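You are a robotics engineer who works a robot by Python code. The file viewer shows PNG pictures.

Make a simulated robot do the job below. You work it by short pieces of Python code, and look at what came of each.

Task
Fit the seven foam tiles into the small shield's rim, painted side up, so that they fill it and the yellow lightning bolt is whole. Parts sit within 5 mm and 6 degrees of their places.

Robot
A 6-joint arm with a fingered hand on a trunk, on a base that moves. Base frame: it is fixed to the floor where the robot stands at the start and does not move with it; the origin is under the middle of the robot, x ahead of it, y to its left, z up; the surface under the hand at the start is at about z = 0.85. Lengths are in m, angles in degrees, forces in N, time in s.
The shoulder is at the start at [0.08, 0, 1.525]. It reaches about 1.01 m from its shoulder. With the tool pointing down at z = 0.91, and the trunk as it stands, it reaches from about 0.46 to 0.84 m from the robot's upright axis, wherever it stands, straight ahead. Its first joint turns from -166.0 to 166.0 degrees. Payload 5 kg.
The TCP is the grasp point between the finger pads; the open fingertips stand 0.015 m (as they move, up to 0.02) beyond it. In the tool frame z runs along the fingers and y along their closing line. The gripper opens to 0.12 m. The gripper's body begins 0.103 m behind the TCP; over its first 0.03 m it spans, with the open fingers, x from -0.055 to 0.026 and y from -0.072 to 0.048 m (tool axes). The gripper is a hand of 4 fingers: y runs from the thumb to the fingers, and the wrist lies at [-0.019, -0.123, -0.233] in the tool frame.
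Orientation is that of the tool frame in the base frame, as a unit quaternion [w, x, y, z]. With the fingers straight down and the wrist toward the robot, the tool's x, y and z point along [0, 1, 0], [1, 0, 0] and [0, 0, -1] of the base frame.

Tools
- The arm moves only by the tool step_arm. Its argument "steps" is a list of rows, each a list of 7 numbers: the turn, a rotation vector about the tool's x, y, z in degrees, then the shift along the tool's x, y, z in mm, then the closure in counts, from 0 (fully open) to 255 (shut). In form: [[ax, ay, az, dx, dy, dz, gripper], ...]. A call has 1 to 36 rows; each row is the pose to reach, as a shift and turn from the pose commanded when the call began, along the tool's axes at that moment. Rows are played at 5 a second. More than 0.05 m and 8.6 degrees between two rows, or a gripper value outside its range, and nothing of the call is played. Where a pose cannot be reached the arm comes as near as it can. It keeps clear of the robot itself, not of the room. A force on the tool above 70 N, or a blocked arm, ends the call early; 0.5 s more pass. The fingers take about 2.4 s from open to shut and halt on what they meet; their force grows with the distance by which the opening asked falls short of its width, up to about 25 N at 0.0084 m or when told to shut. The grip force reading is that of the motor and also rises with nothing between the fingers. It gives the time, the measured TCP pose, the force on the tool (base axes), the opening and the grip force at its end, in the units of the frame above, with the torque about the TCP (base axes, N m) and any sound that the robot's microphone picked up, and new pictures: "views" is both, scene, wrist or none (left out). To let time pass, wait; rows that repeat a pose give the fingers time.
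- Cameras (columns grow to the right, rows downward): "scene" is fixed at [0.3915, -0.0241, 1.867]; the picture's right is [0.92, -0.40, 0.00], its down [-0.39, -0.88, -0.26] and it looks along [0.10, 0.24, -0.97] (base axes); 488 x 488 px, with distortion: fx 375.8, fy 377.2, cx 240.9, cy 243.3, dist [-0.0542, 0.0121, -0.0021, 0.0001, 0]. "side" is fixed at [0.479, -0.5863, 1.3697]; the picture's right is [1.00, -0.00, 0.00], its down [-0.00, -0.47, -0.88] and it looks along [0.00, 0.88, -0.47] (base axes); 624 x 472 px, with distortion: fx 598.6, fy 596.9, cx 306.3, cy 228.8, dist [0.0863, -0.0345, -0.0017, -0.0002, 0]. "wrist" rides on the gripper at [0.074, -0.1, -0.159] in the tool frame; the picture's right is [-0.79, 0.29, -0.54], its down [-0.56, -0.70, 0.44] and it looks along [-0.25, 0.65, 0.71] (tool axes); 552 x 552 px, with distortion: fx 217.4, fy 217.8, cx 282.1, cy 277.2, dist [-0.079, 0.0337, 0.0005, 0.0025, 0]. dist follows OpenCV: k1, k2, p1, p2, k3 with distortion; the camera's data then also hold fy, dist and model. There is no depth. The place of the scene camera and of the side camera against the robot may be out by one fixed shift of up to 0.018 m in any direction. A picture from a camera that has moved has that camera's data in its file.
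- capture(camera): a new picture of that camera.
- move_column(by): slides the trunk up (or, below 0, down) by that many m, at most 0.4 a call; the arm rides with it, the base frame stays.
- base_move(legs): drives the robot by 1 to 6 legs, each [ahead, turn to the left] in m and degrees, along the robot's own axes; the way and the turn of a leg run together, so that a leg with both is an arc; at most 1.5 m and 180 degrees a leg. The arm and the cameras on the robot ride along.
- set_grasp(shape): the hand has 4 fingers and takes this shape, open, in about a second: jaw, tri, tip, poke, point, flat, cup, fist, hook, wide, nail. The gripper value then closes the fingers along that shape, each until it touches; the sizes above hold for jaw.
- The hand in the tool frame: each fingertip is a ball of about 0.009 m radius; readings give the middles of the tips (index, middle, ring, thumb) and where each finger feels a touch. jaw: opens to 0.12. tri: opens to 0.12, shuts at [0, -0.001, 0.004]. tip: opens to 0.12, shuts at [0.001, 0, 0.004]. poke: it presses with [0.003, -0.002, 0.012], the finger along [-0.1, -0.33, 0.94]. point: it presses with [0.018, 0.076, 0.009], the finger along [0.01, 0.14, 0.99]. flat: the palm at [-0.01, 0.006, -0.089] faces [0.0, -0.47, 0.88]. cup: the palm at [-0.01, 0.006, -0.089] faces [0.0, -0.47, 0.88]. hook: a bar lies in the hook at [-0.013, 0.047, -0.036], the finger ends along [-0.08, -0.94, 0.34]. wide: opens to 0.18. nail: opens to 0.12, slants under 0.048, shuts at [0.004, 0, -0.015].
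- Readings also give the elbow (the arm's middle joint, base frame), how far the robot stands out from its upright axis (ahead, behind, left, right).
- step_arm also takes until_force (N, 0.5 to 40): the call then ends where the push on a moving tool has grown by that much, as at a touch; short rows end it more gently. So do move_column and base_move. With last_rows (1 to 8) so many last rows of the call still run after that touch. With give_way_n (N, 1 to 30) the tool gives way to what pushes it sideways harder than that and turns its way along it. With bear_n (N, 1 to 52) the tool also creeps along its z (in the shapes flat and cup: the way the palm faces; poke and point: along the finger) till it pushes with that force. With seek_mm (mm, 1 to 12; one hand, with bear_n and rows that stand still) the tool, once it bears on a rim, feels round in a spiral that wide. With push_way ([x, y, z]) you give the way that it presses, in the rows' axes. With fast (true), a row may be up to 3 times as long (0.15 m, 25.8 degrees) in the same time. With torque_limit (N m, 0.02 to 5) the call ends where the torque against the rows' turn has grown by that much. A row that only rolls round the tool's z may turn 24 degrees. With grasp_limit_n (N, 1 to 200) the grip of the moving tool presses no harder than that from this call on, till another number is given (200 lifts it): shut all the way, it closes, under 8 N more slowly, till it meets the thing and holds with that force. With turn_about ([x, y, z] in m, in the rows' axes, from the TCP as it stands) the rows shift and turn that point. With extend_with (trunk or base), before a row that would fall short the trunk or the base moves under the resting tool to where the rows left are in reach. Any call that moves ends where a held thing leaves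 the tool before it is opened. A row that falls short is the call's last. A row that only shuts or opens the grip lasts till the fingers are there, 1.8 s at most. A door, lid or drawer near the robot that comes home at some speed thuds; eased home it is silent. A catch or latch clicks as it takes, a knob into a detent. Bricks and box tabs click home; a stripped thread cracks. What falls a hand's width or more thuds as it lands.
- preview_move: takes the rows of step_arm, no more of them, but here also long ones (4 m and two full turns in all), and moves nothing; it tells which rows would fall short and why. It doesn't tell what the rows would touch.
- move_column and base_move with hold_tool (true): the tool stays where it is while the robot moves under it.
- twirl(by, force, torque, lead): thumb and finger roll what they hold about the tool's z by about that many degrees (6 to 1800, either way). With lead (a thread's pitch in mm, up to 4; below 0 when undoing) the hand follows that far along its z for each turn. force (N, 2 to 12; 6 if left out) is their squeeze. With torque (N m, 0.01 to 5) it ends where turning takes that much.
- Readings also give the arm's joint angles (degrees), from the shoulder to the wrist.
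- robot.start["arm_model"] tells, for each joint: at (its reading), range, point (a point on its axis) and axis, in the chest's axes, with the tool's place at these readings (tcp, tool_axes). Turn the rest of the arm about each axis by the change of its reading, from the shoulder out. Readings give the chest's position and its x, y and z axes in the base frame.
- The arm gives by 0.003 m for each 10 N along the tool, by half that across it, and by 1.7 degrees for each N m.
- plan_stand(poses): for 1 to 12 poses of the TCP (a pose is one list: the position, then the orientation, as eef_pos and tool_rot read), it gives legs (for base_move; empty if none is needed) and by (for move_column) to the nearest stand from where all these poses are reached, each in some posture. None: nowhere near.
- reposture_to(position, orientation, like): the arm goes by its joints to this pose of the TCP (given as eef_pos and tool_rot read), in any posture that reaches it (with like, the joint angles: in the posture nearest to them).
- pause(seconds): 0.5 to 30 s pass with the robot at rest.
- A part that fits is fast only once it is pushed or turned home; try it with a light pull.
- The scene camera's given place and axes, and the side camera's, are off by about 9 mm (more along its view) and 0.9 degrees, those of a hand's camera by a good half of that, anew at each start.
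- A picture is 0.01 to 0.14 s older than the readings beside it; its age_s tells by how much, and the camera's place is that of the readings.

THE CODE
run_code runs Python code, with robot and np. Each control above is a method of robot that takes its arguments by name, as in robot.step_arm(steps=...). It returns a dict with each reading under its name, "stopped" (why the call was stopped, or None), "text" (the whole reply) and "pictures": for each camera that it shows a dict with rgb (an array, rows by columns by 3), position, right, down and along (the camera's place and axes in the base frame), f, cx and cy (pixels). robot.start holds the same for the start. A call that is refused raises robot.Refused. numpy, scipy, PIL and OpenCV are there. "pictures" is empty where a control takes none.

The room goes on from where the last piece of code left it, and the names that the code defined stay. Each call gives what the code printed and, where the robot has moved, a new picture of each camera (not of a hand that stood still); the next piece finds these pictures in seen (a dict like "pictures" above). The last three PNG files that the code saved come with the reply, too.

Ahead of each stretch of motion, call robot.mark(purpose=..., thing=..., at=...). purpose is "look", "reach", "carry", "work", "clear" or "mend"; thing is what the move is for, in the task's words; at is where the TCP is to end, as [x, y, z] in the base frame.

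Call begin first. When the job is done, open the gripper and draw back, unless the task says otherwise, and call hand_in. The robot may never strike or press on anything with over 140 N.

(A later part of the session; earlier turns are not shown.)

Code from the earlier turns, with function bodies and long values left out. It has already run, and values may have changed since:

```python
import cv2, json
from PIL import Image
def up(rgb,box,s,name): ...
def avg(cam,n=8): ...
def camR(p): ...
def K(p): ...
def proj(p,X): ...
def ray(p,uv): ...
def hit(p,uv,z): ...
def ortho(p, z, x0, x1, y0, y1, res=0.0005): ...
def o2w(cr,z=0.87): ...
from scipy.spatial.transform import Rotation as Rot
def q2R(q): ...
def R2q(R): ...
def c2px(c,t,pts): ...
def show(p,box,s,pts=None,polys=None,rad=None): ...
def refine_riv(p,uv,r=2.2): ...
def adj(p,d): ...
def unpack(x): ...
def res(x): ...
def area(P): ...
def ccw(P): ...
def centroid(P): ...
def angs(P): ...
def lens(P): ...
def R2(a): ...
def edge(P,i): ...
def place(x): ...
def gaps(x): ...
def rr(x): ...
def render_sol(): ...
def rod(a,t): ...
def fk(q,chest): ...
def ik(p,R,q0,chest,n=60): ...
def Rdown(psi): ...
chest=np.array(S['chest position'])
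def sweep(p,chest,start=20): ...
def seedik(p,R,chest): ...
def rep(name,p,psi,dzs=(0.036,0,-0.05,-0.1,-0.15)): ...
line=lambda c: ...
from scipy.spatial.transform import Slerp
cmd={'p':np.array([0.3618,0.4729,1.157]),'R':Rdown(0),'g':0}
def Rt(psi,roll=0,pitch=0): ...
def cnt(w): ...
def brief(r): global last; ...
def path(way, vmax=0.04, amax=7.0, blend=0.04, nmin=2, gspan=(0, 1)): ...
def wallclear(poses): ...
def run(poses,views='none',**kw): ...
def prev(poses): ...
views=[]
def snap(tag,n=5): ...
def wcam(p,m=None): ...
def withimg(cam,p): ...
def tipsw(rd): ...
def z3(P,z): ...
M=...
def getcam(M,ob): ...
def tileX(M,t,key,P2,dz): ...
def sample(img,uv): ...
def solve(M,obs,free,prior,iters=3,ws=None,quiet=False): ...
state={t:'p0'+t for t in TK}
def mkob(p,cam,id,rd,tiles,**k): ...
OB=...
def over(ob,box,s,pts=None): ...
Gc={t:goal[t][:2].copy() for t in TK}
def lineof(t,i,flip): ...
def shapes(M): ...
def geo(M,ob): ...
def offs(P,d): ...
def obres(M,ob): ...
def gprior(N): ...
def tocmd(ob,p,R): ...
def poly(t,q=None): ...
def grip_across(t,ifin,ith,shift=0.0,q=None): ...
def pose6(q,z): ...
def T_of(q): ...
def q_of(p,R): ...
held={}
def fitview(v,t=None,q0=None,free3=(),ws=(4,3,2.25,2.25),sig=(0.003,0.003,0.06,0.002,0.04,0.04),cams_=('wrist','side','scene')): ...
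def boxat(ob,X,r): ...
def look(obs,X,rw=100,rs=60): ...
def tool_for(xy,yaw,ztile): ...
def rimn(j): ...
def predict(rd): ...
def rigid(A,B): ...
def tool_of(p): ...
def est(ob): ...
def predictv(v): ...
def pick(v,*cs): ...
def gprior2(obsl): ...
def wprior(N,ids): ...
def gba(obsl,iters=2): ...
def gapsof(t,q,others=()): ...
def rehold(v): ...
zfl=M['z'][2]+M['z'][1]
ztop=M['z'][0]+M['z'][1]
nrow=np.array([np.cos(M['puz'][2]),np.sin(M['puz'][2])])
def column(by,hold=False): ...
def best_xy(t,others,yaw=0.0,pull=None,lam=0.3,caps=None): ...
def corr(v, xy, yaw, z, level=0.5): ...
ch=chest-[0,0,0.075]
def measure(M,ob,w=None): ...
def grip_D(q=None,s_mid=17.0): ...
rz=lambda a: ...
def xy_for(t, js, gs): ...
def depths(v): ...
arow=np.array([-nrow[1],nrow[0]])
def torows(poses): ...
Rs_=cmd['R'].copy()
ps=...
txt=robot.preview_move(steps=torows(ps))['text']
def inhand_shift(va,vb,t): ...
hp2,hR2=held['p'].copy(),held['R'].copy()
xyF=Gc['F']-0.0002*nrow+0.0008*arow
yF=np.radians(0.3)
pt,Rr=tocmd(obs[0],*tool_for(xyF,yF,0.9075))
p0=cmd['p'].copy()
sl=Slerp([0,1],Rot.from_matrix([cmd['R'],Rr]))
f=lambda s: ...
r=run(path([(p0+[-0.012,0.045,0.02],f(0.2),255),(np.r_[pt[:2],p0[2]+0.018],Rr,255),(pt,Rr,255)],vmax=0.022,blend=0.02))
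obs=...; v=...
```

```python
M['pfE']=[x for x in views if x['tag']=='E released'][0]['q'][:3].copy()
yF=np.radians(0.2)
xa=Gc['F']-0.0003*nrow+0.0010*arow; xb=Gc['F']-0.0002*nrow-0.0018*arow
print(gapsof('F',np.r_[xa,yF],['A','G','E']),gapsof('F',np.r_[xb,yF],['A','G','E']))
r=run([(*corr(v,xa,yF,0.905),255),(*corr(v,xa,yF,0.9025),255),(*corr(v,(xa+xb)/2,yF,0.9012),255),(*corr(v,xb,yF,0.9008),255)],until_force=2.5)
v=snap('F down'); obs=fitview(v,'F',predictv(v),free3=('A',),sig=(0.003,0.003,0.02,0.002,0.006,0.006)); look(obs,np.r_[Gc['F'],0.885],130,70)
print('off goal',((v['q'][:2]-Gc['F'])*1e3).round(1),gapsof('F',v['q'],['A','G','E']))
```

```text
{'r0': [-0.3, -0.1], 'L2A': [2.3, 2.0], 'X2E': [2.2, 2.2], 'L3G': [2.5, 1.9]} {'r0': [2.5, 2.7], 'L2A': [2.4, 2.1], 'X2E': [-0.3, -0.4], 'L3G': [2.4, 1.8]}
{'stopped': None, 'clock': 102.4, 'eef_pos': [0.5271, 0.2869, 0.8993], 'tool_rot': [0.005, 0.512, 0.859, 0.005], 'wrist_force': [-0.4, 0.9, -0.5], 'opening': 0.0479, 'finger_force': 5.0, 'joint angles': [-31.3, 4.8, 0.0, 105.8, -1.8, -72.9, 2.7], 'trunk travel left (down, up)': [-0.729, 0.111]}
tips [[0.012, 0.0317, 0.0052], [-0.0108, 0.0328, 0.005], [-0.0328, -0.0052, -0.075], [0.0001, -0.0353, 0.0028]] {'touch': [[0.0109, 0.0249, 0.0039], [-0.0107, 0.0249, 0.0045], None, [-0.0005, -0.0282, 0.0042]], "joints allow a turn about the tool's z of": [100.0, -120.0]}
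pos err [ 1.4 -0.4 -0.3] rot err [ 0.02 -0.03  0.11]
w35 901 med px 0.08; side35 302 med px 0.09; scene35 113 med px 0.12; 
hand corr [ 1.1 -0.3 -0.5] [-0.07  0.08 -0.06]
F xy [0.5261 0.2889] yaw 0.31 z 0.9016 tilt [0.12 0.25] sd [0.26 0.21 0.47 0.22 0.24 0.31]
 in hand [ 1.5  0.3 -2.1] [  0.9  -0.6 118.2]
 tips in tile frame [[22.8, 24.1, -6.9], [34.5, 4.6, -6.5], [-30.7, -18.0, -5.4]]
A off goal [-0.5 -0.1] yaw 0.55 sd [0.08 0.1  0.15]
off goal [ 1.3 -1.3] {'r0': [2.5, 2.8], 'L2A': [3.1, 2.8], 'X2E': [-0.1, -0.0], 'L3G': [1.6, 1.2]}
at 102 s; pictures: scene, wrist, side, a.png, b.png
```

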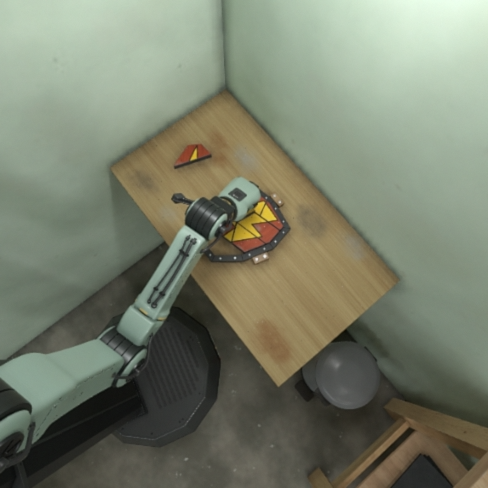

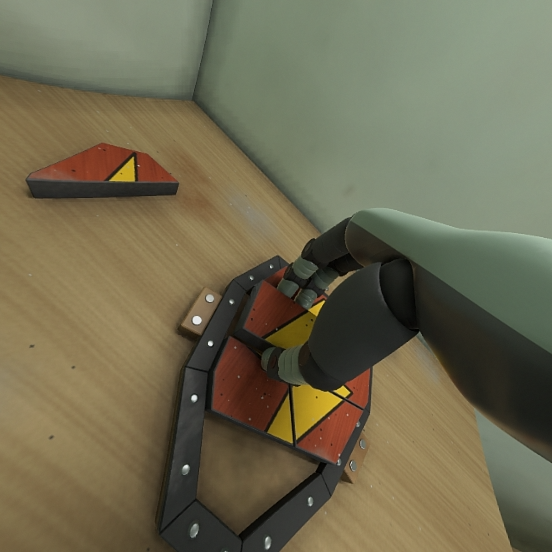

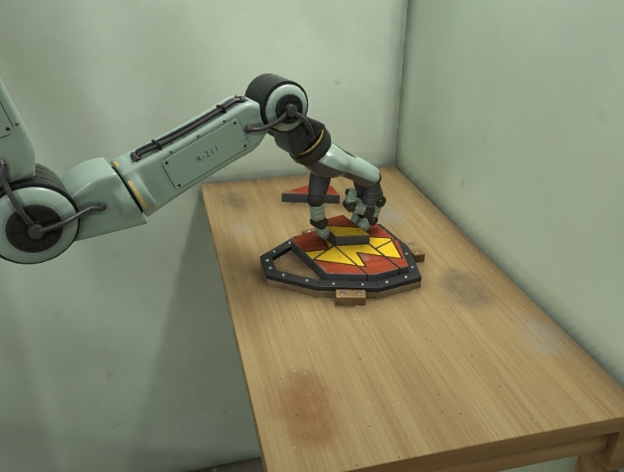

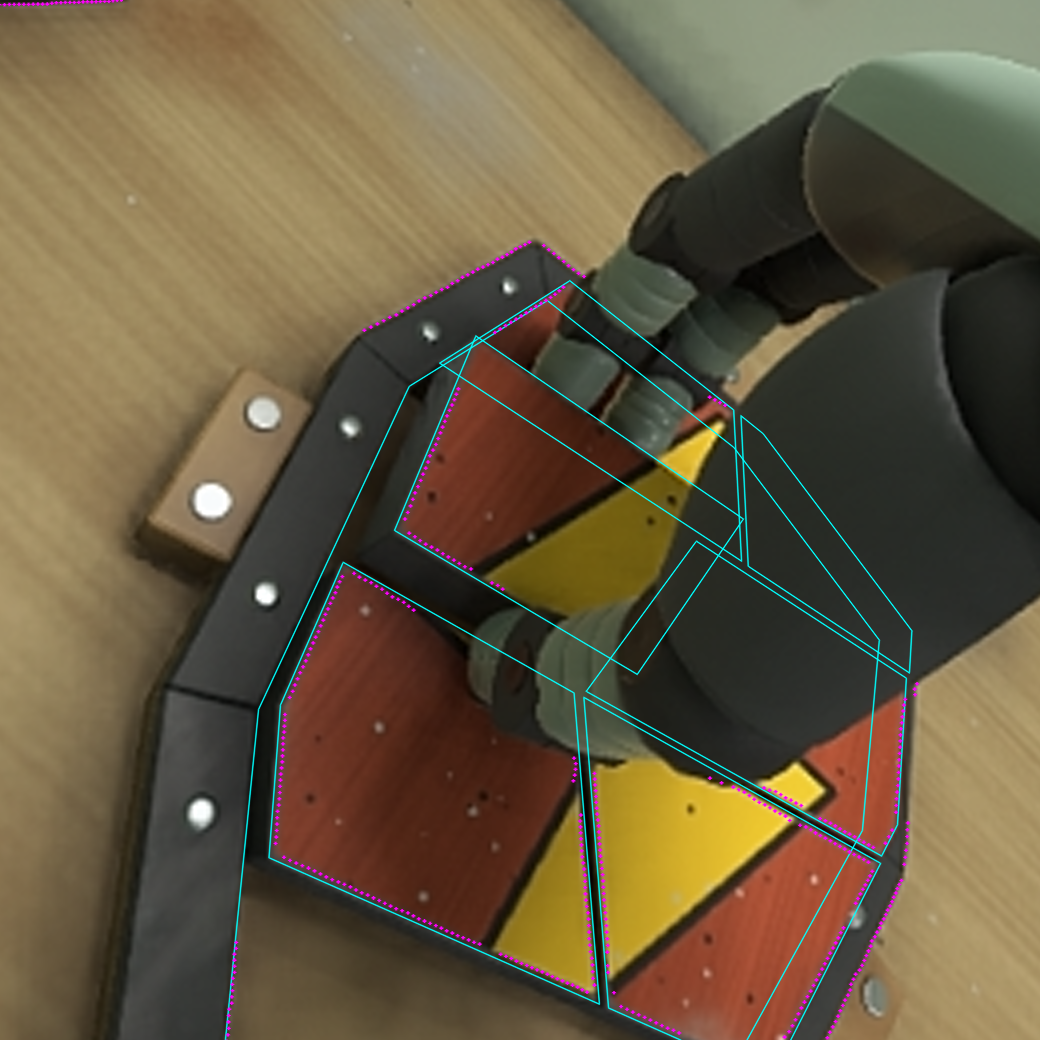

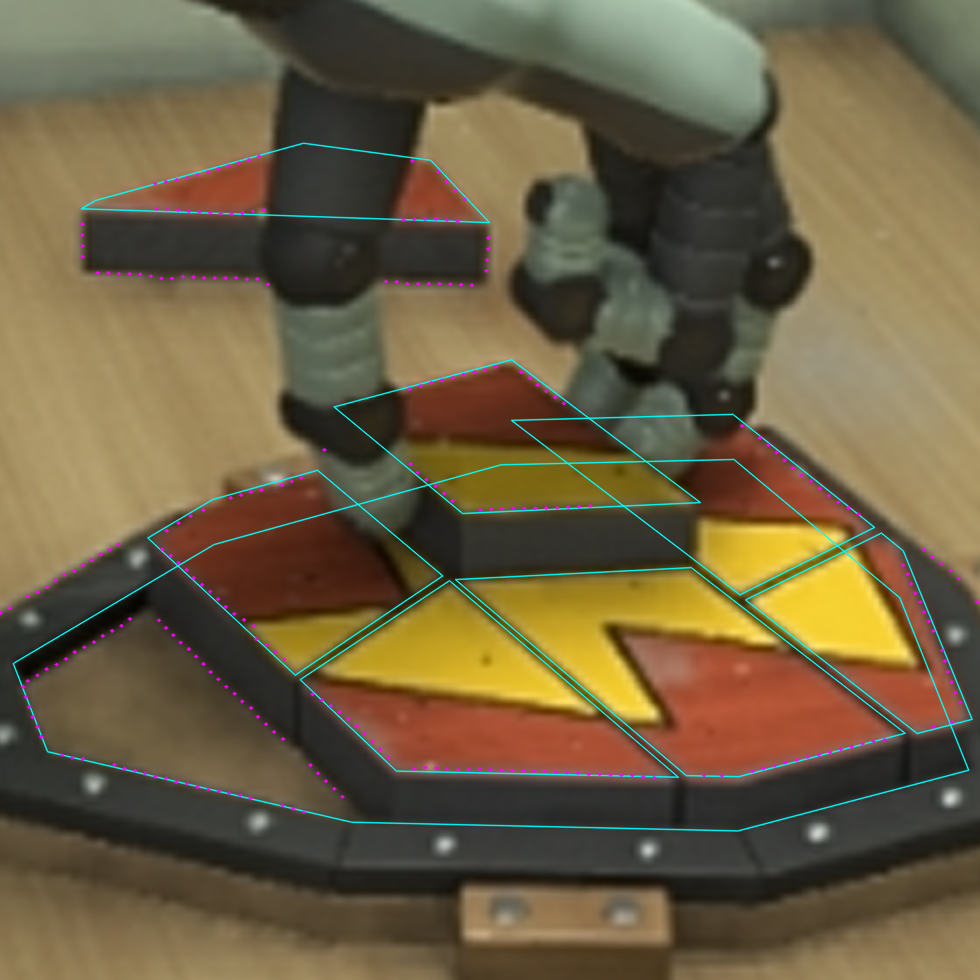

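```python
robot.mark(purpose='clear',thing='foam tile F',at=[float(cmd['p'][0]),float(cmd['p'][1]),0.925])
qF=v['q'].copy()
r=run([(cmd['p'],cmd['R'],cnt(0.059))])
v=snap('F released'); obs=fitview(v,'F',np.r_[qF[:3],zfl,0,0],free3=('A',),sig=(0.002,0.002,0.03,0.003,0.05,0.05)); look(obs,np.r_[Gc['F'],0.885],130,70)
print('off goal',((v['q'][:2]-Gc['F'])*1e3).round(1),gapsof('F',v['q'],['A','G','E']))
```

```text
{'stopped': None, 'clock': 103.8, 'eef_pos': [0.5272, 0.287, 0.8994], 'tool_rot': [0.005, 0.512, 0.859, 0.005], 'wrist_force': [-0.8, 0.3, 0.1], 'opening': 0.0578, 'finger_force': 0.1, 'joint angles': [-31.3, 4.8, 0.0, 105.8, -1.8, -72.9, 2.7], 'trunk travel left (down, up)': [-0.729, 0.111]}
tips [[0.0111, 0.0376, 0.0045], [-0.0106, 0.0382, 0.0047], [-0.0329, -0.0082, -0.0676], [0.0, -0.0398, 0.0036]] {'mean force': [0.02, 0.13, 0.06], "joints allow a turn about the tool's z of": [100.0, -120.0]}
pos err [ 1.5 -0.3 -0.2] rot err [ 0.02 -0.03  0.11]
w36 908 med px 0.08; side36 285 med px 0.10; scene36 113 med px 0.13; 
hand corr [ 1.1 -0.3 -0.5] [-0.08  0.1  -0.06]
F xy [0.5257 0.2894] yaw 0.07 z 0.8841 tilt [-0.7   0.14] sd [0.55 0.29 0.51 1.06 1.7  1.44]
 in hand [ 2.1 -0.1 15.5] [  0.3  -1.4 118.5]
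 tips in tile frame [[28.7, 25.7, 11.8], [39.6, 6.9, 11.4], [-34.0, -21.0, 11.1]]
A off goal [-0.5 -0.1] yaw 0.49 sd [0.08 0.1  0.15]
off goal [ 0.9 -0.8] {'r0': [1.9, 2.0], 'L2A': [3.0, 2.6], 'X2E': [0.5, 0.4], 'L3G': [1.9, 1.1]}
at 104 s; pictures: scene, wrist, side, a.png, b.png
```

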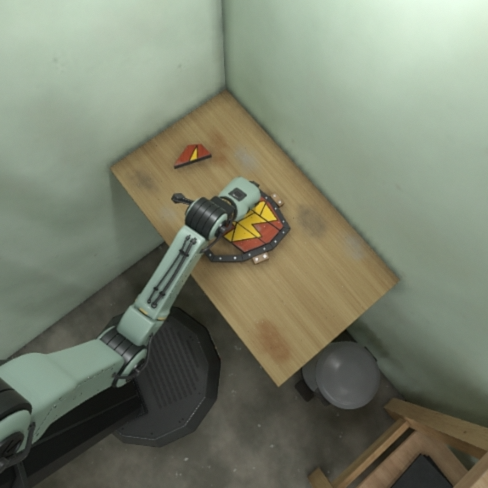

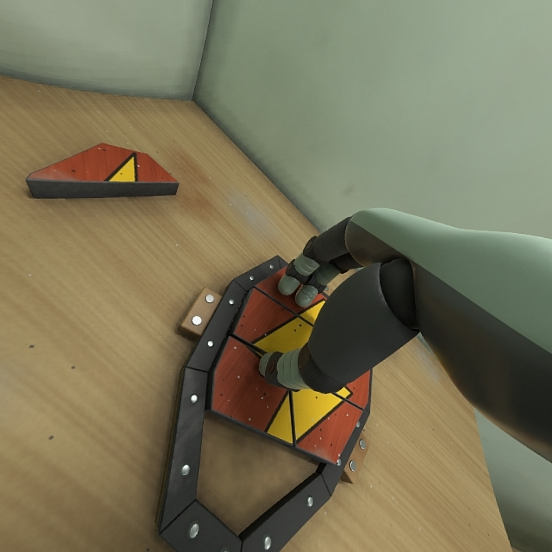

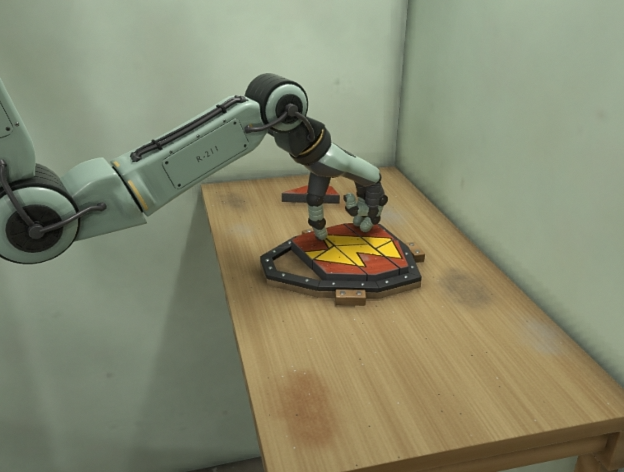

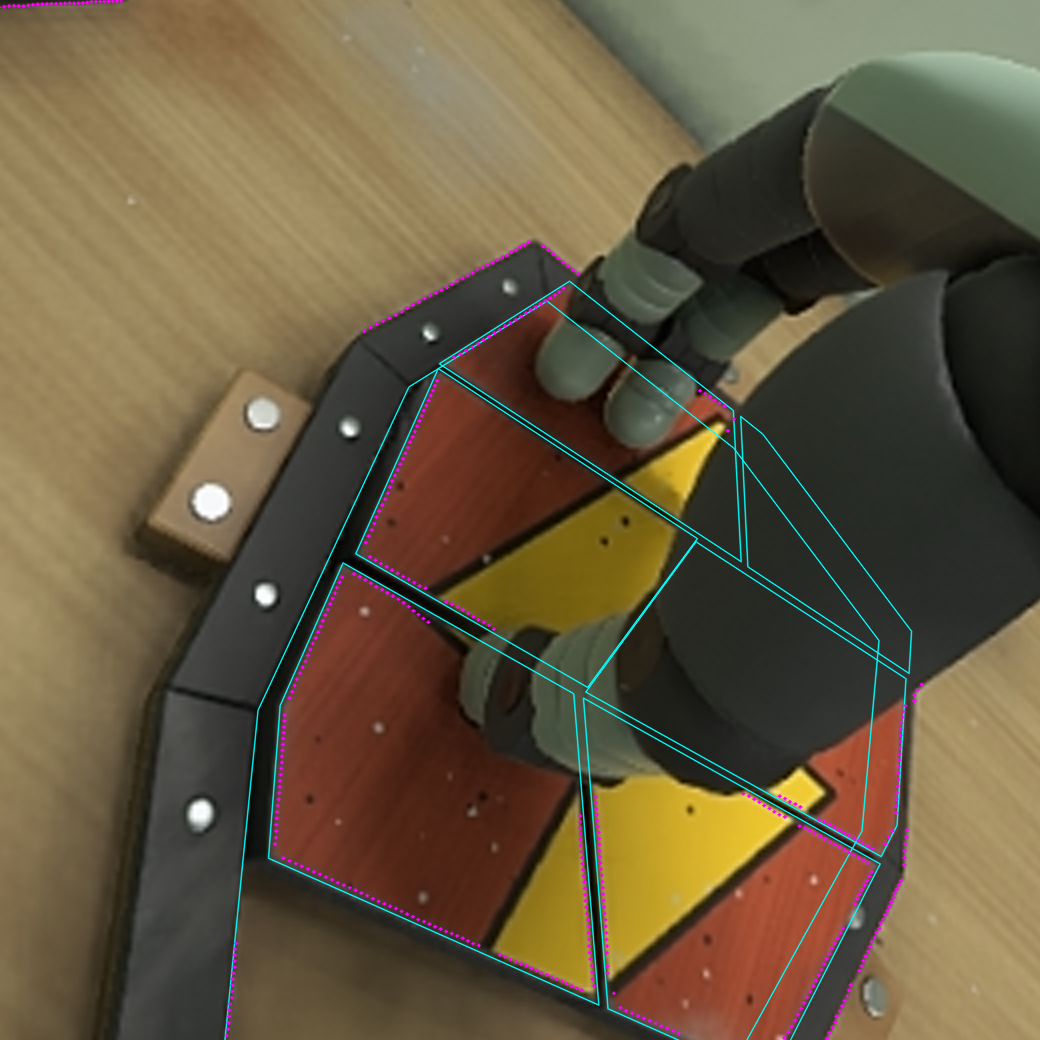

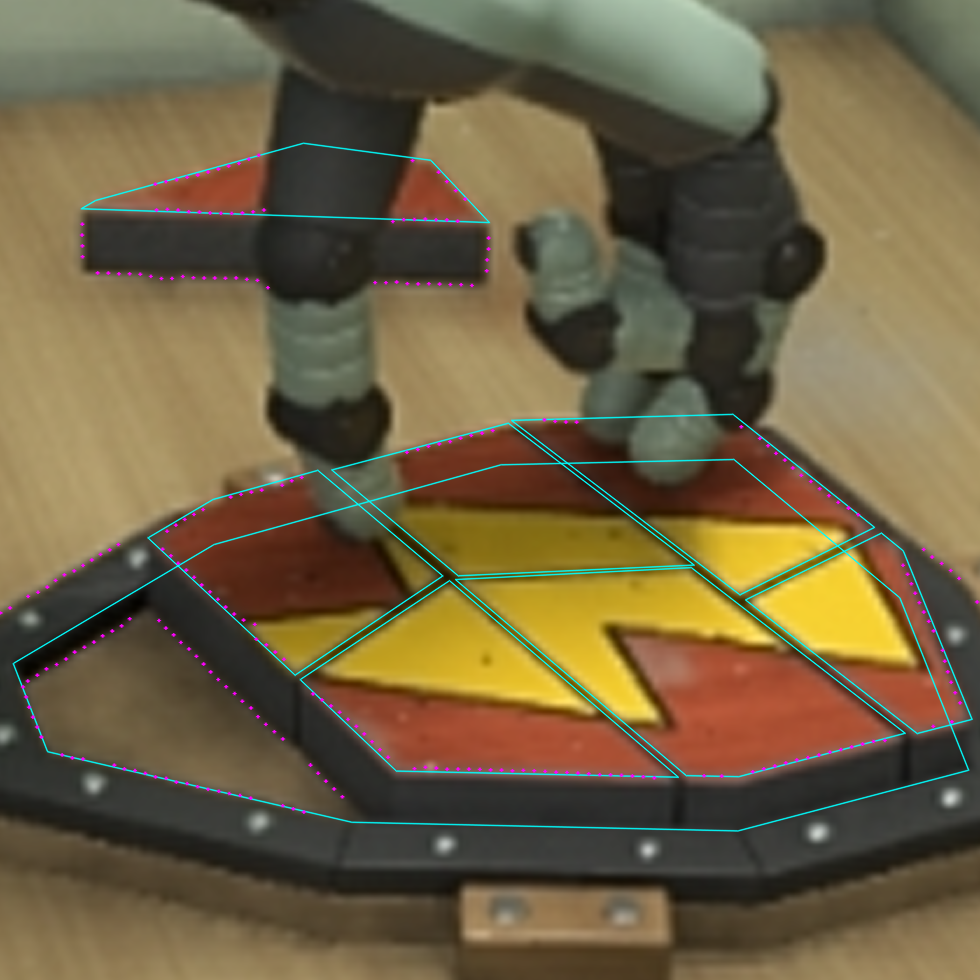

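```python
M['pfF']=v['q'][:3].copy(); state['F']='pfF'
mid,psi,wd=grip_across('B',0,3,0.0); print(mid,psi)
P=poly('B'); a,b,d,n=edge(P,0); 
for sft in(-0.004,0.004): grip_across('B',0,3,sft)
for d_ in(0.08,0.10,0.12,0.14):
    for dz_ in(0.02,-0.02,-0.05,-0.075):
        c_=chest+[-d_,0,dz_]; out=[]
        for p_,ps_ in[(np.r_[mid,0.867],psi),(np.r_[mid,0.91],psi),(np.r_[Gc['B'],0.898],psi+121.8),(np.r_[Gc['B'],0.914],psi+121.8)]:
            q,e=seedik(p_,Rt(ps_,0,-1.2),c_); out.append('%4d %4d %4d %s'%(q[3],q[5],q[6],'ok' if e<3e-4 else 'XX'))
        print(d_,dz_,' | '.join(out))
vF=[x for x in views if x['tag']=='F hover'][0]
Image.fromarray(np.hstack([ortho(getcam(M,OB[0]),0.05,-0.8,0.6,-0.6,0.7,0.002),ortho(getcam(M,vF['obs'][0]),0.05,-0.8,0.6,-0.6,0.7,0.002)])).save('a.png')
```

```text
width 50.4 finger edge x [-27.5  11.4] thumb edge x [ 57.2 -55.3]
[0.48301429 0.50704794] 72.09192715862972
width 49.4 finger edge x [-23.5  15.4] thumb edge x [ 61.2 -51.3]
width 51.4 finger edge x [-31.5   7.4] thumb edge x [ 53.2 -59.3]
0.08 0.02   22  -37  -54 ok |   43  -49  -44 ok |   15 -102 -169 ok |   29 -110 -168 ok
0.08 -0.02   42  -48  -44 ok |   54  -56  -40 ok |   39 -115 -167 XX |   44 -115 -166 XX
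0.08 -0.05   51  -54  -41 ok |   60  -62  -37 ok |   48 -115 -166 XX |   51 -115 -165 XX
0.08 -0.075   56  -59  -38 ok |   64  -65  -35 ok |   53 -115 -165 XX |   57 -115 -164 XX
0.1 0.02    2  -27  -67 XX |   35  -46  -48 ok |   22 -106 -169 XX |    5  -98 -170 XX
0.1 -0.02   33  -45  -48 ok |   48  -54  -42 ok |   26 -111 -168 ok |   34 -115 -168 XX
0.1 -0.05   44  -52  -44 ok |   54  -60  -39 ok |   39 -115 -167 XX |   43 -115 -167 XX
0.1 -0.075   50  -57  -41 ok |   59  -64  -37 ok |   45 -115 -166 XX |   49 -115 -166 XX
0.12 0.02   30  -40  -51 XX |   20  -40  -55 ok |    2  -95 -171 XX |   22 -107 -170 XX
0.12 -0.02   16  -38  -57 ok |   40  -52  -45 ok |    2  -98 -171 XX |   11 -105 -170 XX
0.12 -0.05   36  -49  -47 ok |   48  -58  -42 ok |   24 -113 -169 ok |   32 -115 -168 XX
0.12 -0.075   43  -54  -44 ok |   53  -62  -40 ok |   35 -115 -168 XX |   40 -115 -167 XX
0.14 0.02   29  -41  -50 XX |    2  -32  -63 XX |   31 -109 -170 XX |    2  -97 -172 XX
0.14 -0.02    6  -34  -61 XX |   29  -48  -50 ok |   22 -110 -170 XX |   22 -111 -170 XX
0.14 -0.05   21  -43  -54 ok |   40  -55  -45 ok |    2 -101 -171 XX |    7 -105 -171 XX
0.14 -0.075   34  -51  -47 ok |   46  -59  -42 ok |   11 -108 -170 XX |   26 -115 -169 XX
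at 104 s; pictures: a.png
```

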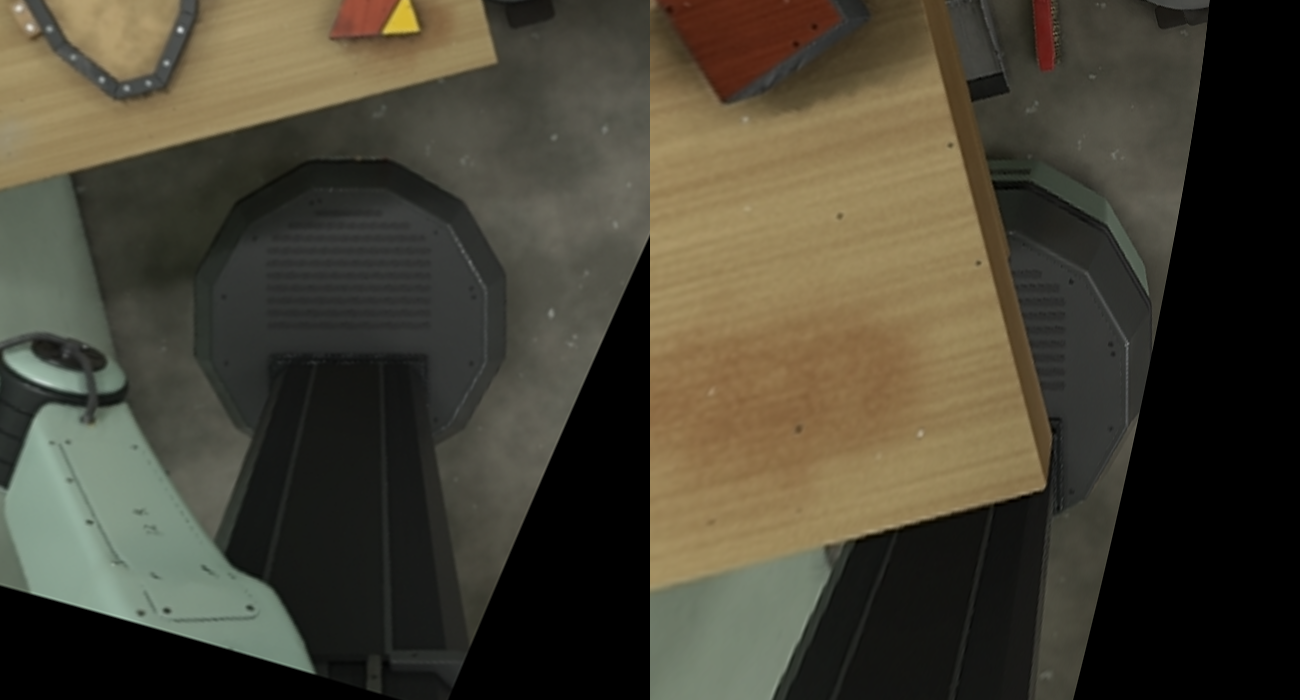

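```python
mid,psi,wd=grip_across('B',0,3,-0.007)
offB=R2(-M['p0B'][2])@(mid-M['p0B'][:2]); putxy=Gc['B']+offB; psiP=psi-np.degrees(M['p0B'][2]); print(putxy,psiP)
def legs_pose(legs):
    x=np.zeros(2); h=0.0
    for a_,t_ in legs:
        for k in range(20): h+=np.radians(t_)/40; x=x+a_/20*np.array([np.cos(h),np.sin(h)]); h+=np.radians(t_)/40
    return x,np.degrees(h)
def ikb(p,R,x,h,dz_,q0=None):
    Rb=rz(h); pl=Rb.T@(p-np.r_[x,0]); c_=chest+[0,0,dz_]
    return seedik(pl,Rb.T@R,c_) if q0 is None else ik(pl,Rb.T@R,q0,c_)
out=[]
for legs in [[[a_,t_]] for a_ in(0.04,0.0,-0.03,-0.06) for t_ in(0,-30,-45,-60,-75,-90)]:
    x,h=legs_pose(legs)
    for dz_ in(0.025,0.0,-0.025):
        qs=[ikb(np.r_[putxy,z],Rt(psiP,0,-1.2),x,h,dz_) for z in(0.898,0.912)]
        m=min(min(115-abs(q[5]),172-abs(q[6]),(q[3]-20)/2) if e<3e-4 else -9 for q,e in qs)
        qp,e=ikb(np.r_[mid,0.868],Rt(psi,0,-1.2),x,h,dz_)
        out.append((round(m,1),legs,dz_,qs[1][0][[0,3,4,5,6]].round().tolist(),'pick q4',round(qp[3]) if e<3e-4 else None))
for o in sorted(out,key=lambda o:-o[0])[:16]: print(o)
```

```text
width 48.7 finger edge x [-20.5  18.4] thumb edge x [ 64.2 -48.3]
[0.44093591 0.22060133] 194.3254563723367
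(np.float64(2.6), [[0.04, -75]], 0.0, [-111.0, 33.0, 14.0, -112.0, -157.0], 'pick q4', None)
(np.float64(2.3), [[0.04, -60]], 0.025, [-96.0, 39.0, 15.0, -113.0, -157.0], 'pick q4', None)
(np.float64(0.7), [[-0.03, -45]], 0.025, [-76.0, 31.0, 11.0, -110.0, -163.0], 'pick q4', None)
(np.float64(0.4), [[0.0, -45]], 0.025, [-78.0, 41.0, 13.0, -115.0, -160.0], 'pick q4', 12)
(np.float64(0.4), [[-0.06, -60]], -0.025, [-89.0, 30.0, 10.0, -114.0, -165.0], 'pick q4', None)
(np.float64(0.1), [[-0.03, -30]], 0.025, [-60.0, 41.0, 11.0, -115.0, -163.0], 'pick q4', 25)
(np.float64(0.1), [[-0.06, 0]], 0.025, [-27.0, 40.0, 8.0, -115.0, -167.0], 'pick q4', 30)
(np.float64(-0.0), [[-0.03, -60]], 0.0, [-91.0, 30.0, 11.0, -112.0, -163.0], 'pick q4', None)
(np.float64(-0.7), [[-0.06, -45]], 0.0, [-74.0, 29.0, 10.0, -112.0, -165.0], 'pick q4', None)
(np.float64(-3.1), [[-0.03, -75]], -0.025, [-106.0, 27.0, 11.0, -113.0, -163.0], 'pick q4', None)
(-9, [[0.04, 0]], 0.025, [-32.0, 70.0, 13.0, -115.0, -158.0], 'pick q4', 60)
(-9, [[0.04, 0]], 0.0, [-31.0, 75.0, 14.0, -115.0, -157.0], 'pick q4', 66)
(-9, [[0.04, 0]], -0.025, [-31.0, 80.0, 15.0, -115.0, -155.0], 'pick q4', 71)
(-9, [[0.04, -30]], 0.025, [-65.0, 59.0, 15.0, -115.0, -155.0], 'pick q4', 45)
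(-9, [[0.04, -30]], 0.0, [-65.0, 65.0, 16.0, -115.0, -154.0], 'pick q4', 52)
(-9, [[0.04, -30]], -0.025, [-65.0, 70.0, 17.0, -115.0, -152.0], 'pick q4', 58)
at 104 s; pictures: none, as the robot has not moved
```

```python
PB=1.7
poses=[list(map(float,np.r_[p_,R2q(Rt(ps_,0,PB))])) for p_,ps_ in[(np.r_[mid,0.868],psi),(np.r_[putxy,0.896],psiP),(np.r_[putxy,0.91],psiP)]]
print(robot.plan_stand(poses=poses)['text'])
out=[]
for legs in [[[a_,t_]] for a_ in(-0.03,-0.04,-0.05,-0.06,-0.07,-0.08) for t_ in(0,-15,-25)]:
    x,h=legs_pose(legs)
    for dz_ in(0.03,0.02,0.01,0.0):
        qs=[ikb(np.r_[putxy,z],Rt(psiP,0,PB),x,h,dz_) for z in(0.896,0.910)]
        qp,e=ikb(np.r_[mid,0.868],Rt(psi,0,PB),x,h,dz_)
        m=min(min(115-abs(q[5]),172-abs(q[6]),(q[3]-18)/2) if e_<3e-4 else -9 for q,e_ in qs); m=min(m,(qp[3]-18)/2 if e<3e-4 else -9)
        out.append((round(float(m),1),legs,dz_,qs[0][0][[3,5,6]].round().tolist(),qs[1][0][[3,5,6]].round().tolist(),'pick q4',round(qp[3])))
for o in sorted(out,key=lambda o:-o[0])[:12]: print(o)
```

```text
legs: None
by: None
(0.6, [[-0.06, 0]], 0.03, [40.0, -111.0, -167.0], [45.0, -114.0, -166.0], 'pick q4', 21)
(0.0, [[-0.07, 0]], 0.02, [39.0, -112.0, -167.0], [44.0, -115.0, -167.0], 'pick q4', 21)
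(-1.4, [[-0.06, -15]], 0.02, [40.0, -112.0, -166.0], [45.0, -115.0, -165.0], 'pick q4', 15)
(-9.0, [[-0.03, 0]], 0.03, [52.0, -115.0, -165.0], [55.0, -115.0, -164.0], 'pick q4', 39)
(-9.0, [[-0.03, 0]], 0.02, [54.0, -115.0, -164.0], [58.0, -115.0, -164.0], 'pick q4', 42)
(-9.0, [[-0.03, 0]], 0.01, [57.0, -115.0, -164.0], [60.0, -115.0, -163.0], 'pick q4', 46)
(-9.0, [[-0.03, 0]], 0.0, [59.0, -115.0, -163.0], [62.0, -115.0, -163.0], 'pick q4', 49)
(-9.0, [[-0.03, -15]], 0.03, [48.0, -114.0, -163.0], [52.0, -115.0, -163.0], 'pick q4', 30)
(-9.0, [[-0.03, -15]], 0.02, [50.0, -115.0, -163.0], [54.0, -115.0, -162.0], 'pick q4', 35)
(-9.0, [[-0.03, -15]], 0.01, [53.0, -115.0, -163.0], [57.0, -115.0, -162.0], 'pick q4', 40)
(-9.0, [[-0.03, -15]], 0.0, [56.0, -115.0, -162.0], [59.0, -115.0, -162.0], 'pick q4', 43)
(-9.0, [[-0.03, -25]], 0.03, [44.0, -112.0, -163.0], [48.0, -115.0, -162.0], 'pick q4', 19)
at 104 s; pictures: scene, wrist, side
```

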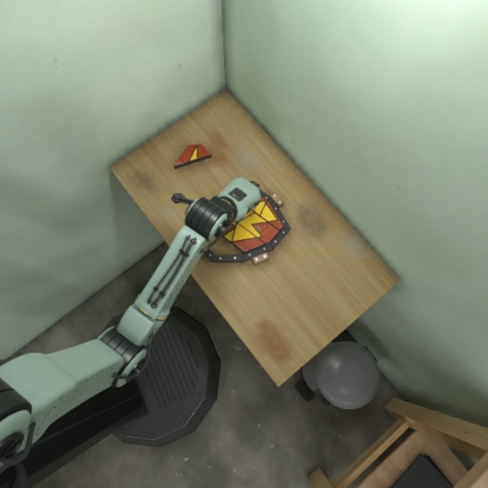

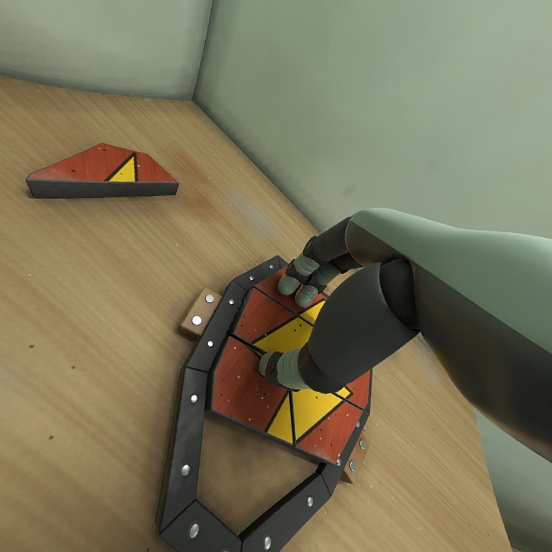

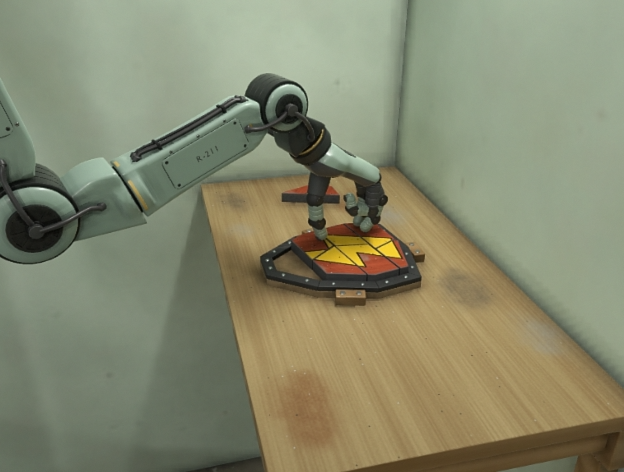

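```python
mid,psi,wd=grip_across('B',0,3,-0.006); RB=Rt(psi,0,-1.3); pB=np.r_[mid,0.903]
DEL=68; spot=np.array([0.415,0.425]); qs_=np.r_[spot,M['p0B'][2]+np.radians(DEL)]
m2,ps2,w2=grip_across('B',3,0,0.0,qs_); print(ps2,poly('B',qs_).round(3))
for nm,p_,a_ in[('pick',np.r_[mid,0.867],psi),('set',np.r_[spot,0.867],psi+DEL),('set up',np.r_[spot,0.905],psi+DEL),('regrip',np.r_[m2,0.868],ps2),('regrip up',np.r_[m2,0.912],ps2)]:
    q,e=seedik(p_,Rt(a_,0,-1.3),ch); print(nm,q.round(),round(e,4),wallclear([(p_,Rt(a_),0)]))
ro=offs(M['rim'].reshape(-1,2),0.018).astype(np.float32); print('to rim',min(-cv2.pointPolygonTest(ro,(float(x),float(y)),True) for x,y in poly('B',qs_)))
robot.mark(purpose='reach',thing='last foam tile (B)',at=[float(mid[0]),float(mid[1]),0.867])
p0=cmd['p'].copy(); sl=Slerp([0,1],Rot.from_matrix([cmd['R'],RB])); f=lambda s:sl(s).as_matrix()
ps=path([(p0+[0,0.004,0.022],f(0.03),cnt(0.06)),(pB+[0.002,-0.01,0.015],f(0.97),cnt(0.068)),(pB,RB,cnt(0.068))],vmax=0.024,blend=0.025)
print(len(ps),wallclear(ps))
r=run(ps)
v=snap('B hover'); obs=fitview(v,None,None,free3=('B',)); look(obs,np.r_[M['p0B'][:2],ztop],90,70)
```

```text
width 48.9 finger edge x [-21.5  17.4] thumb edge x [ 63.2 -49.3]
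width 50.7 finger edge x [-63.8  52.1] thumb edge x [33.9 -3.9]
-25.985145284842652 [[0.41  0.462]
 [0.385 0.432]
 [0.402 0.361]
 [0.405 0.356]
 [0.456 0.46 ]]
pick [-44.  24.   0.  73.  19. -63. -31.] 0.0 [0.052 0.155]
set [ -39.   29.    0.   65.   38. -100.  -96.] 0.0 [0.112 0.155]
set up [ -39.   29.    0.   71.   39. -105.  -92.] 0.0 [0.112 0.155]
regrip [-66.  19.   0.  82. -39. -99.  85.] 0.0 [0.037 0.241]
regrip up [ -66.   19.    0.   88.  -40. -105.   81.] 0.0 [0.037 0.241]
to rim 0.06363857718199935
13 [0.053 0.151]
{'stopped': None, 'clock': 106.9, 'eef_pos': [0.4887, 0.5053, 0.9027], 'tool_rot': [0.0, 0.155, 0.988, 0.013], 'wrist_force': [-0.1, -0.5, 0.4], 'opening': 0.0667, 'finger_force': 0.0, 'joint angles': [-44.1, 24.1, 0.0, 79.0, 18.3, -69.1, -29.3], 'trunk travel left (down, up)': [-0.729, 0.111]}
tips [[0.012, 0.0427, 0.005], [-0.0115, 0.0423, 0.0044], [-0.0336, -0.0075, -0.0659], [-0.0005, -0.0434, 0.0038]] {"joints allow a turn about the tool's z of": [130.0, -70.0]}
pos err [-0.3 -0.6 -0.3] rot err [0.23 0.17 0.08]
w37 111 med px 0.07; side37 308 med px 0.11; scene37 168 med px 0.12; 
hand corr [ 0.2  0.2 -0.5] [ 0.    0.01 -0.  ]
B off goal [ 39.4 286.9] yaw -122.42 sd [0.23 0.4  0.27]
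at 107 s; pictures: scene, wrist, side, a.png, b.png
```

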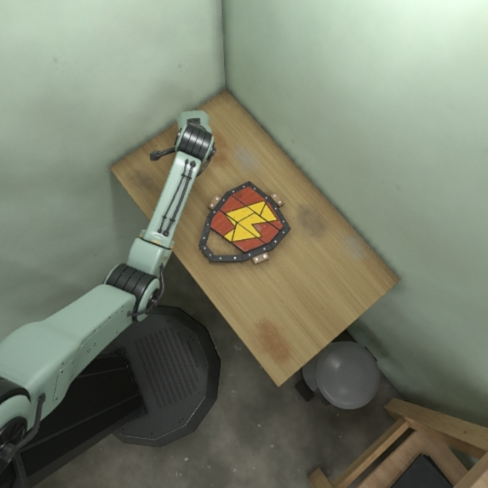

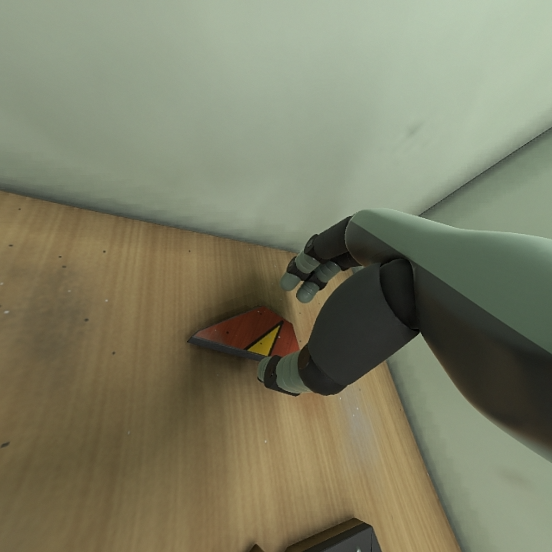

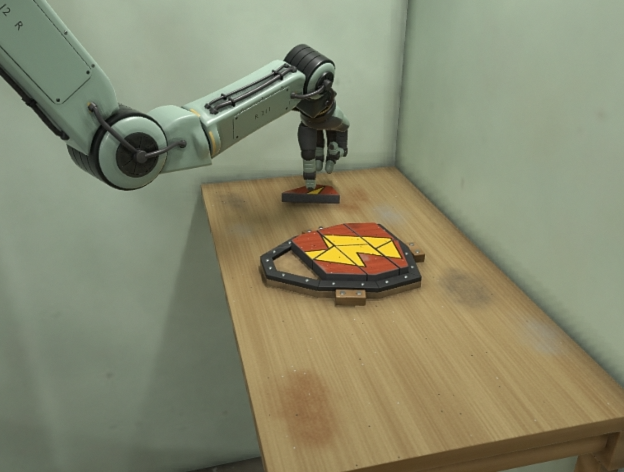

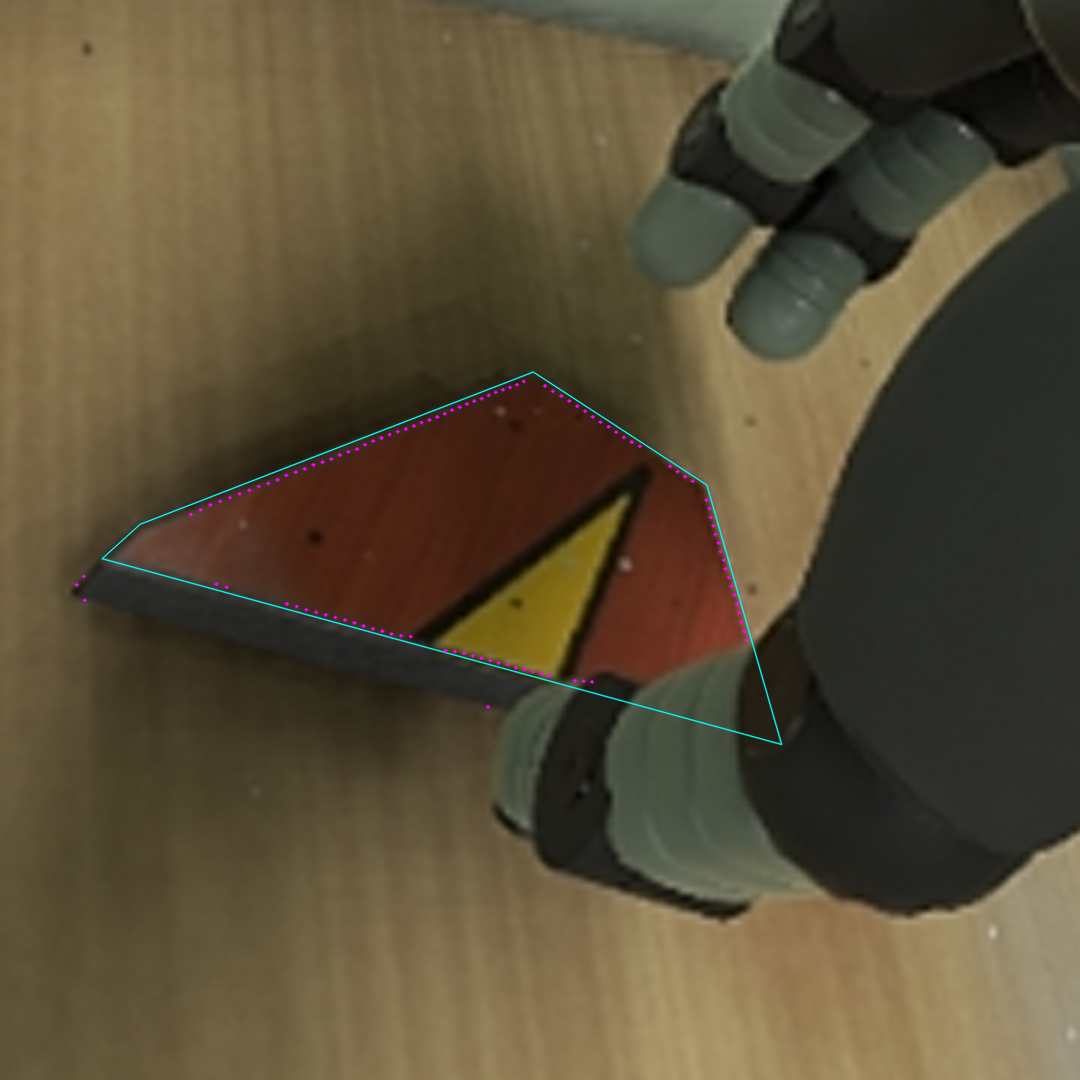

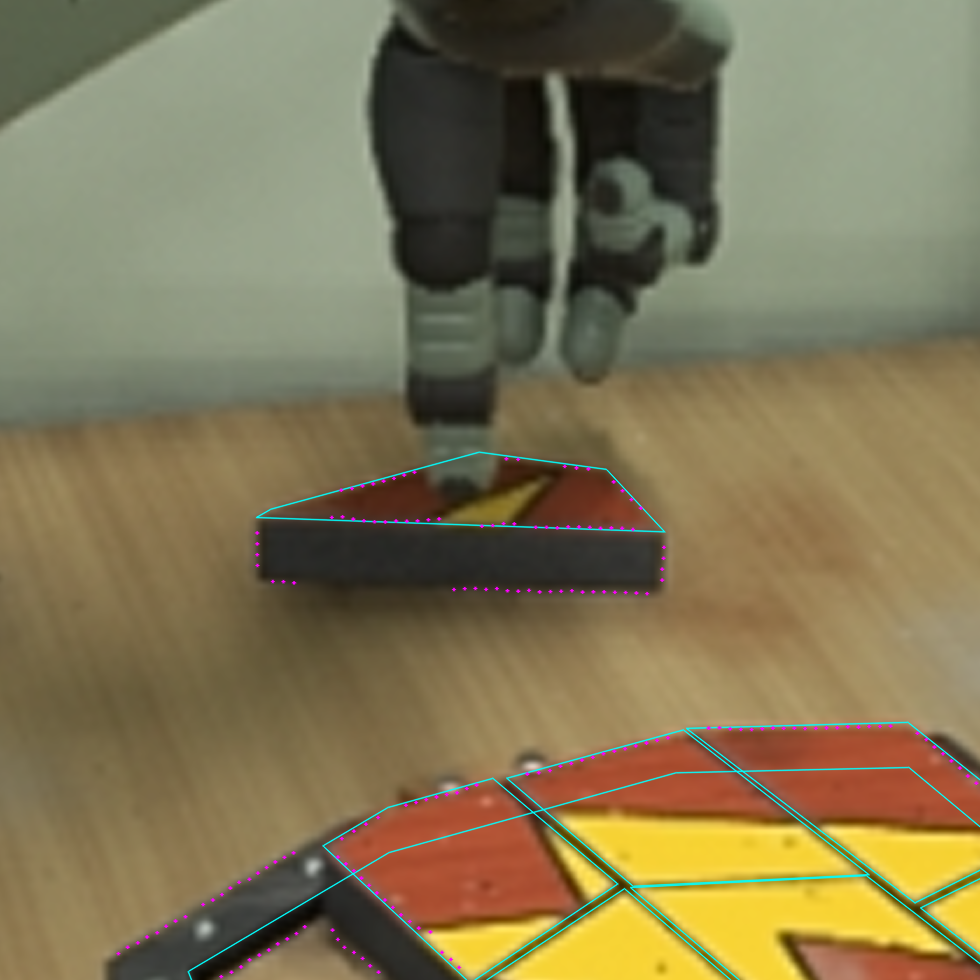

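```python
mid,psi,wd=grip_across('B',0,3,-0.006); RB=Rt(psi,0,-1.3)
pt,Rr=tocmd(obs[0],np.r_[mid,ztop-0.0040]+0.001*RB[:,1],RB)
r=run(path([(pt+[0,0,0.02],Rr,cnt(0.067)),(pt,Rr,cnt(0.062))],vmax=0.015,blend=0.01))
assert not r['stopped']
r=run([(pt,Rr,255)]*3,grasp_limit_n=5)
v=snap('B gripped'); qq=pose6(M['p0B'],ztop); state.pop('B')
obs=fitview(v,'B',qq,ws=(5,4,3,2.25,2.25),sig=(0.004,0.004,0.1,0.0005,0.008,0.008))
ok=sum(x is not None for x in r['touch'])==3 and depths(v).min()>0.005 and r['finger_force']>3.5; print(ok)
if ok:
    yawS=v['q'][2]+np.radians(DEL)
    pt,Rr=corr(v,spot,yawS,ztop+0.0006,level=0)
    robot.mark(purpose='carry',thing='foam tile B, turned on the table for a grip that reaches its place',at=[float(x) for x in pt])
    p0=cmd['p'].copy(); sl=Slerp([0,1],Rot.from_matrix([cmd['R'],Rr])); f=lambda s:sl(s).as_matrix()
    ps=path([(p0+[-0.003,-0.004,0.014],f(0.04),255),(pt+[0.003,0.004,0.014],f(0.97),255),(pt,Rr,255)],vmax=0.012,amax=6.5,blend=0.012)
    r=run(ps)
    v=snap('B set'); obs=fitview(v,'B',predictv(v),sig=(0.003,0.003,0.06,0.002,0.012,0.012))
look(obs,np.r_[v['q'][:2],ztop],90,60)
```

```text
width 48.9 finger edge x [-21.5  17.4] thumb edge x [ 63.2 -49.3]
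{'stopped': None, 'clock': 108.4, 'eef_pos': [0.4918, 0.5066, 0.8686], 'tool_rot': [0.0, 0.155, 0.988, 0.013], 'wrist_force': [-1.4, -0.3, -0.5], 'opening': 0.0617, 'finger_force': 0.1, 'joint angles': [-44.0, 24.0, 0.0, 73.3, 19.2, -63.6, -31.4], 'trunk travel left (down, up)': [-0.729, 0.111]}
tips [[0.0123, 0.0399, 0.0052], [-0.0115, 0.0396, 0.0047], [-0.0333, -0.0069, -0.0641], [0.0, -0.0408, 0.0042]] {"joints allow a turn about the tool's z of": [120.0, -60.0]}
pos err [ 1.8 -0.   0.4] rot err [0.39 0.16 0.36]
{'stopped': None, 'clock': 110.2, 'eef_pos': [0.4916, 0.5065, 0.8686], 'tool_rot': [0.0, 0.155, 0.988, 0.013], 'wrist_force': [0.6, -0.7, 0.4], 'opening': 0.0451, 'finger_force': 5.2, 'joint angles': [-44.0, 24.0, 0.0, 73.3, 19.2, -63.6, -31.3], 'trunk travel left (down, up)': [-0.729, 0.111]}
tips [[0.0114, 0.0312, 0.0056], [-0.0115, 0.0311, 0.0052], [-0.0327, -0.0071, -0.0739], [0.0005, -0.0336, 0.0033]] {'mean force': [-0.21, 0.01, 0.01], 'touch': [[0.0116, 0.0238, 0.0051], [-0.0115, 0.0229, 0.0048], None, [0.0018, -0.0258, 0.0041]], "joints allow a turn about the tool's z of": [120.0, -60.0]}
pos err [ 1.6 -0.1  0.4] rot err [0.39 0.16 0.36]
w38 60 med px 0.07; side38 293 med px 0.11; scene38 169 med px 0.12; 
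hand corr [-0.   0.3  0.1] [-0. -0. -0.]
B xy [0.4843 0.5044] yaw -122.68 z 0.8720 tilt [-0.13 -0.14] sd [0.26 0.86 0.38 0.38 0.39 0.33]
 in hand [ 5.  -3.5 -2.7] [  1.5   0.9 -75.2]
 tips in tile frame [[-32.2, -15.2, -7.2], [-37.9, 7.0, -6.9], [27.7, 11.9, -6.8]]
True
{'stopped': None, 'clock': 113.7, 'eef_pos': [0.416, 0.4304, 0.8685], 'tool_rot': [-0.005, -0.421, 0.907, 0.011], 'wrist_force': [-0.9, 0.3, -0.7], 'opening': 0.0451, 'finger_force': 5.0, 'joint angles': [-39.1, 29.5, 0.0, 64.5, 38.2, -99.8, -96.0], 'trunk travel left (down, up)': [-0.729, 0.111]}
tips [[0.0116, 0.0316, 0.0049], [-0.0115, 0.0311, 0.0052], [-0.0332, -0.0056, -0.0767], [0.0013, -0.0336, 0.0024]] {'touch': [[0.0126, 0.0239, 0.0055], [-0.0115, 0.0231, 0.0038], None, [0.0016, -0.0253, 0.0042]], "joints allow a turn about the tool's z of": [210.0, -60.0]}
pos err [ 0.7 -1.  -0.2] rot err [ 0.34  0.16 -0.01]
w39 117 med px 0.06; side39 272 med px 0.10; scene39 160 med px 0.12; 
hand corr [-0.9  0.7  0.6] [-0.01 -0.   -0.03]
B xy [0.4148 0.4233] yaw -55.10 z 0.8725 tilt [-0.1  -0.66] sd [0.22 0.83 0.24 0.47 0.35 0.43]
 in hand [ 5.4 -3.7 -3.8] [  1.8   1.  -75. ]
 tips in tile frame [[-32.7, -15.3, -7.5], [-38.2, 7.2, -7.9], [27.7, 11.6, -7.2]]
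at 114 s; pictures: scene, wrist, side, a.png, b.png
```

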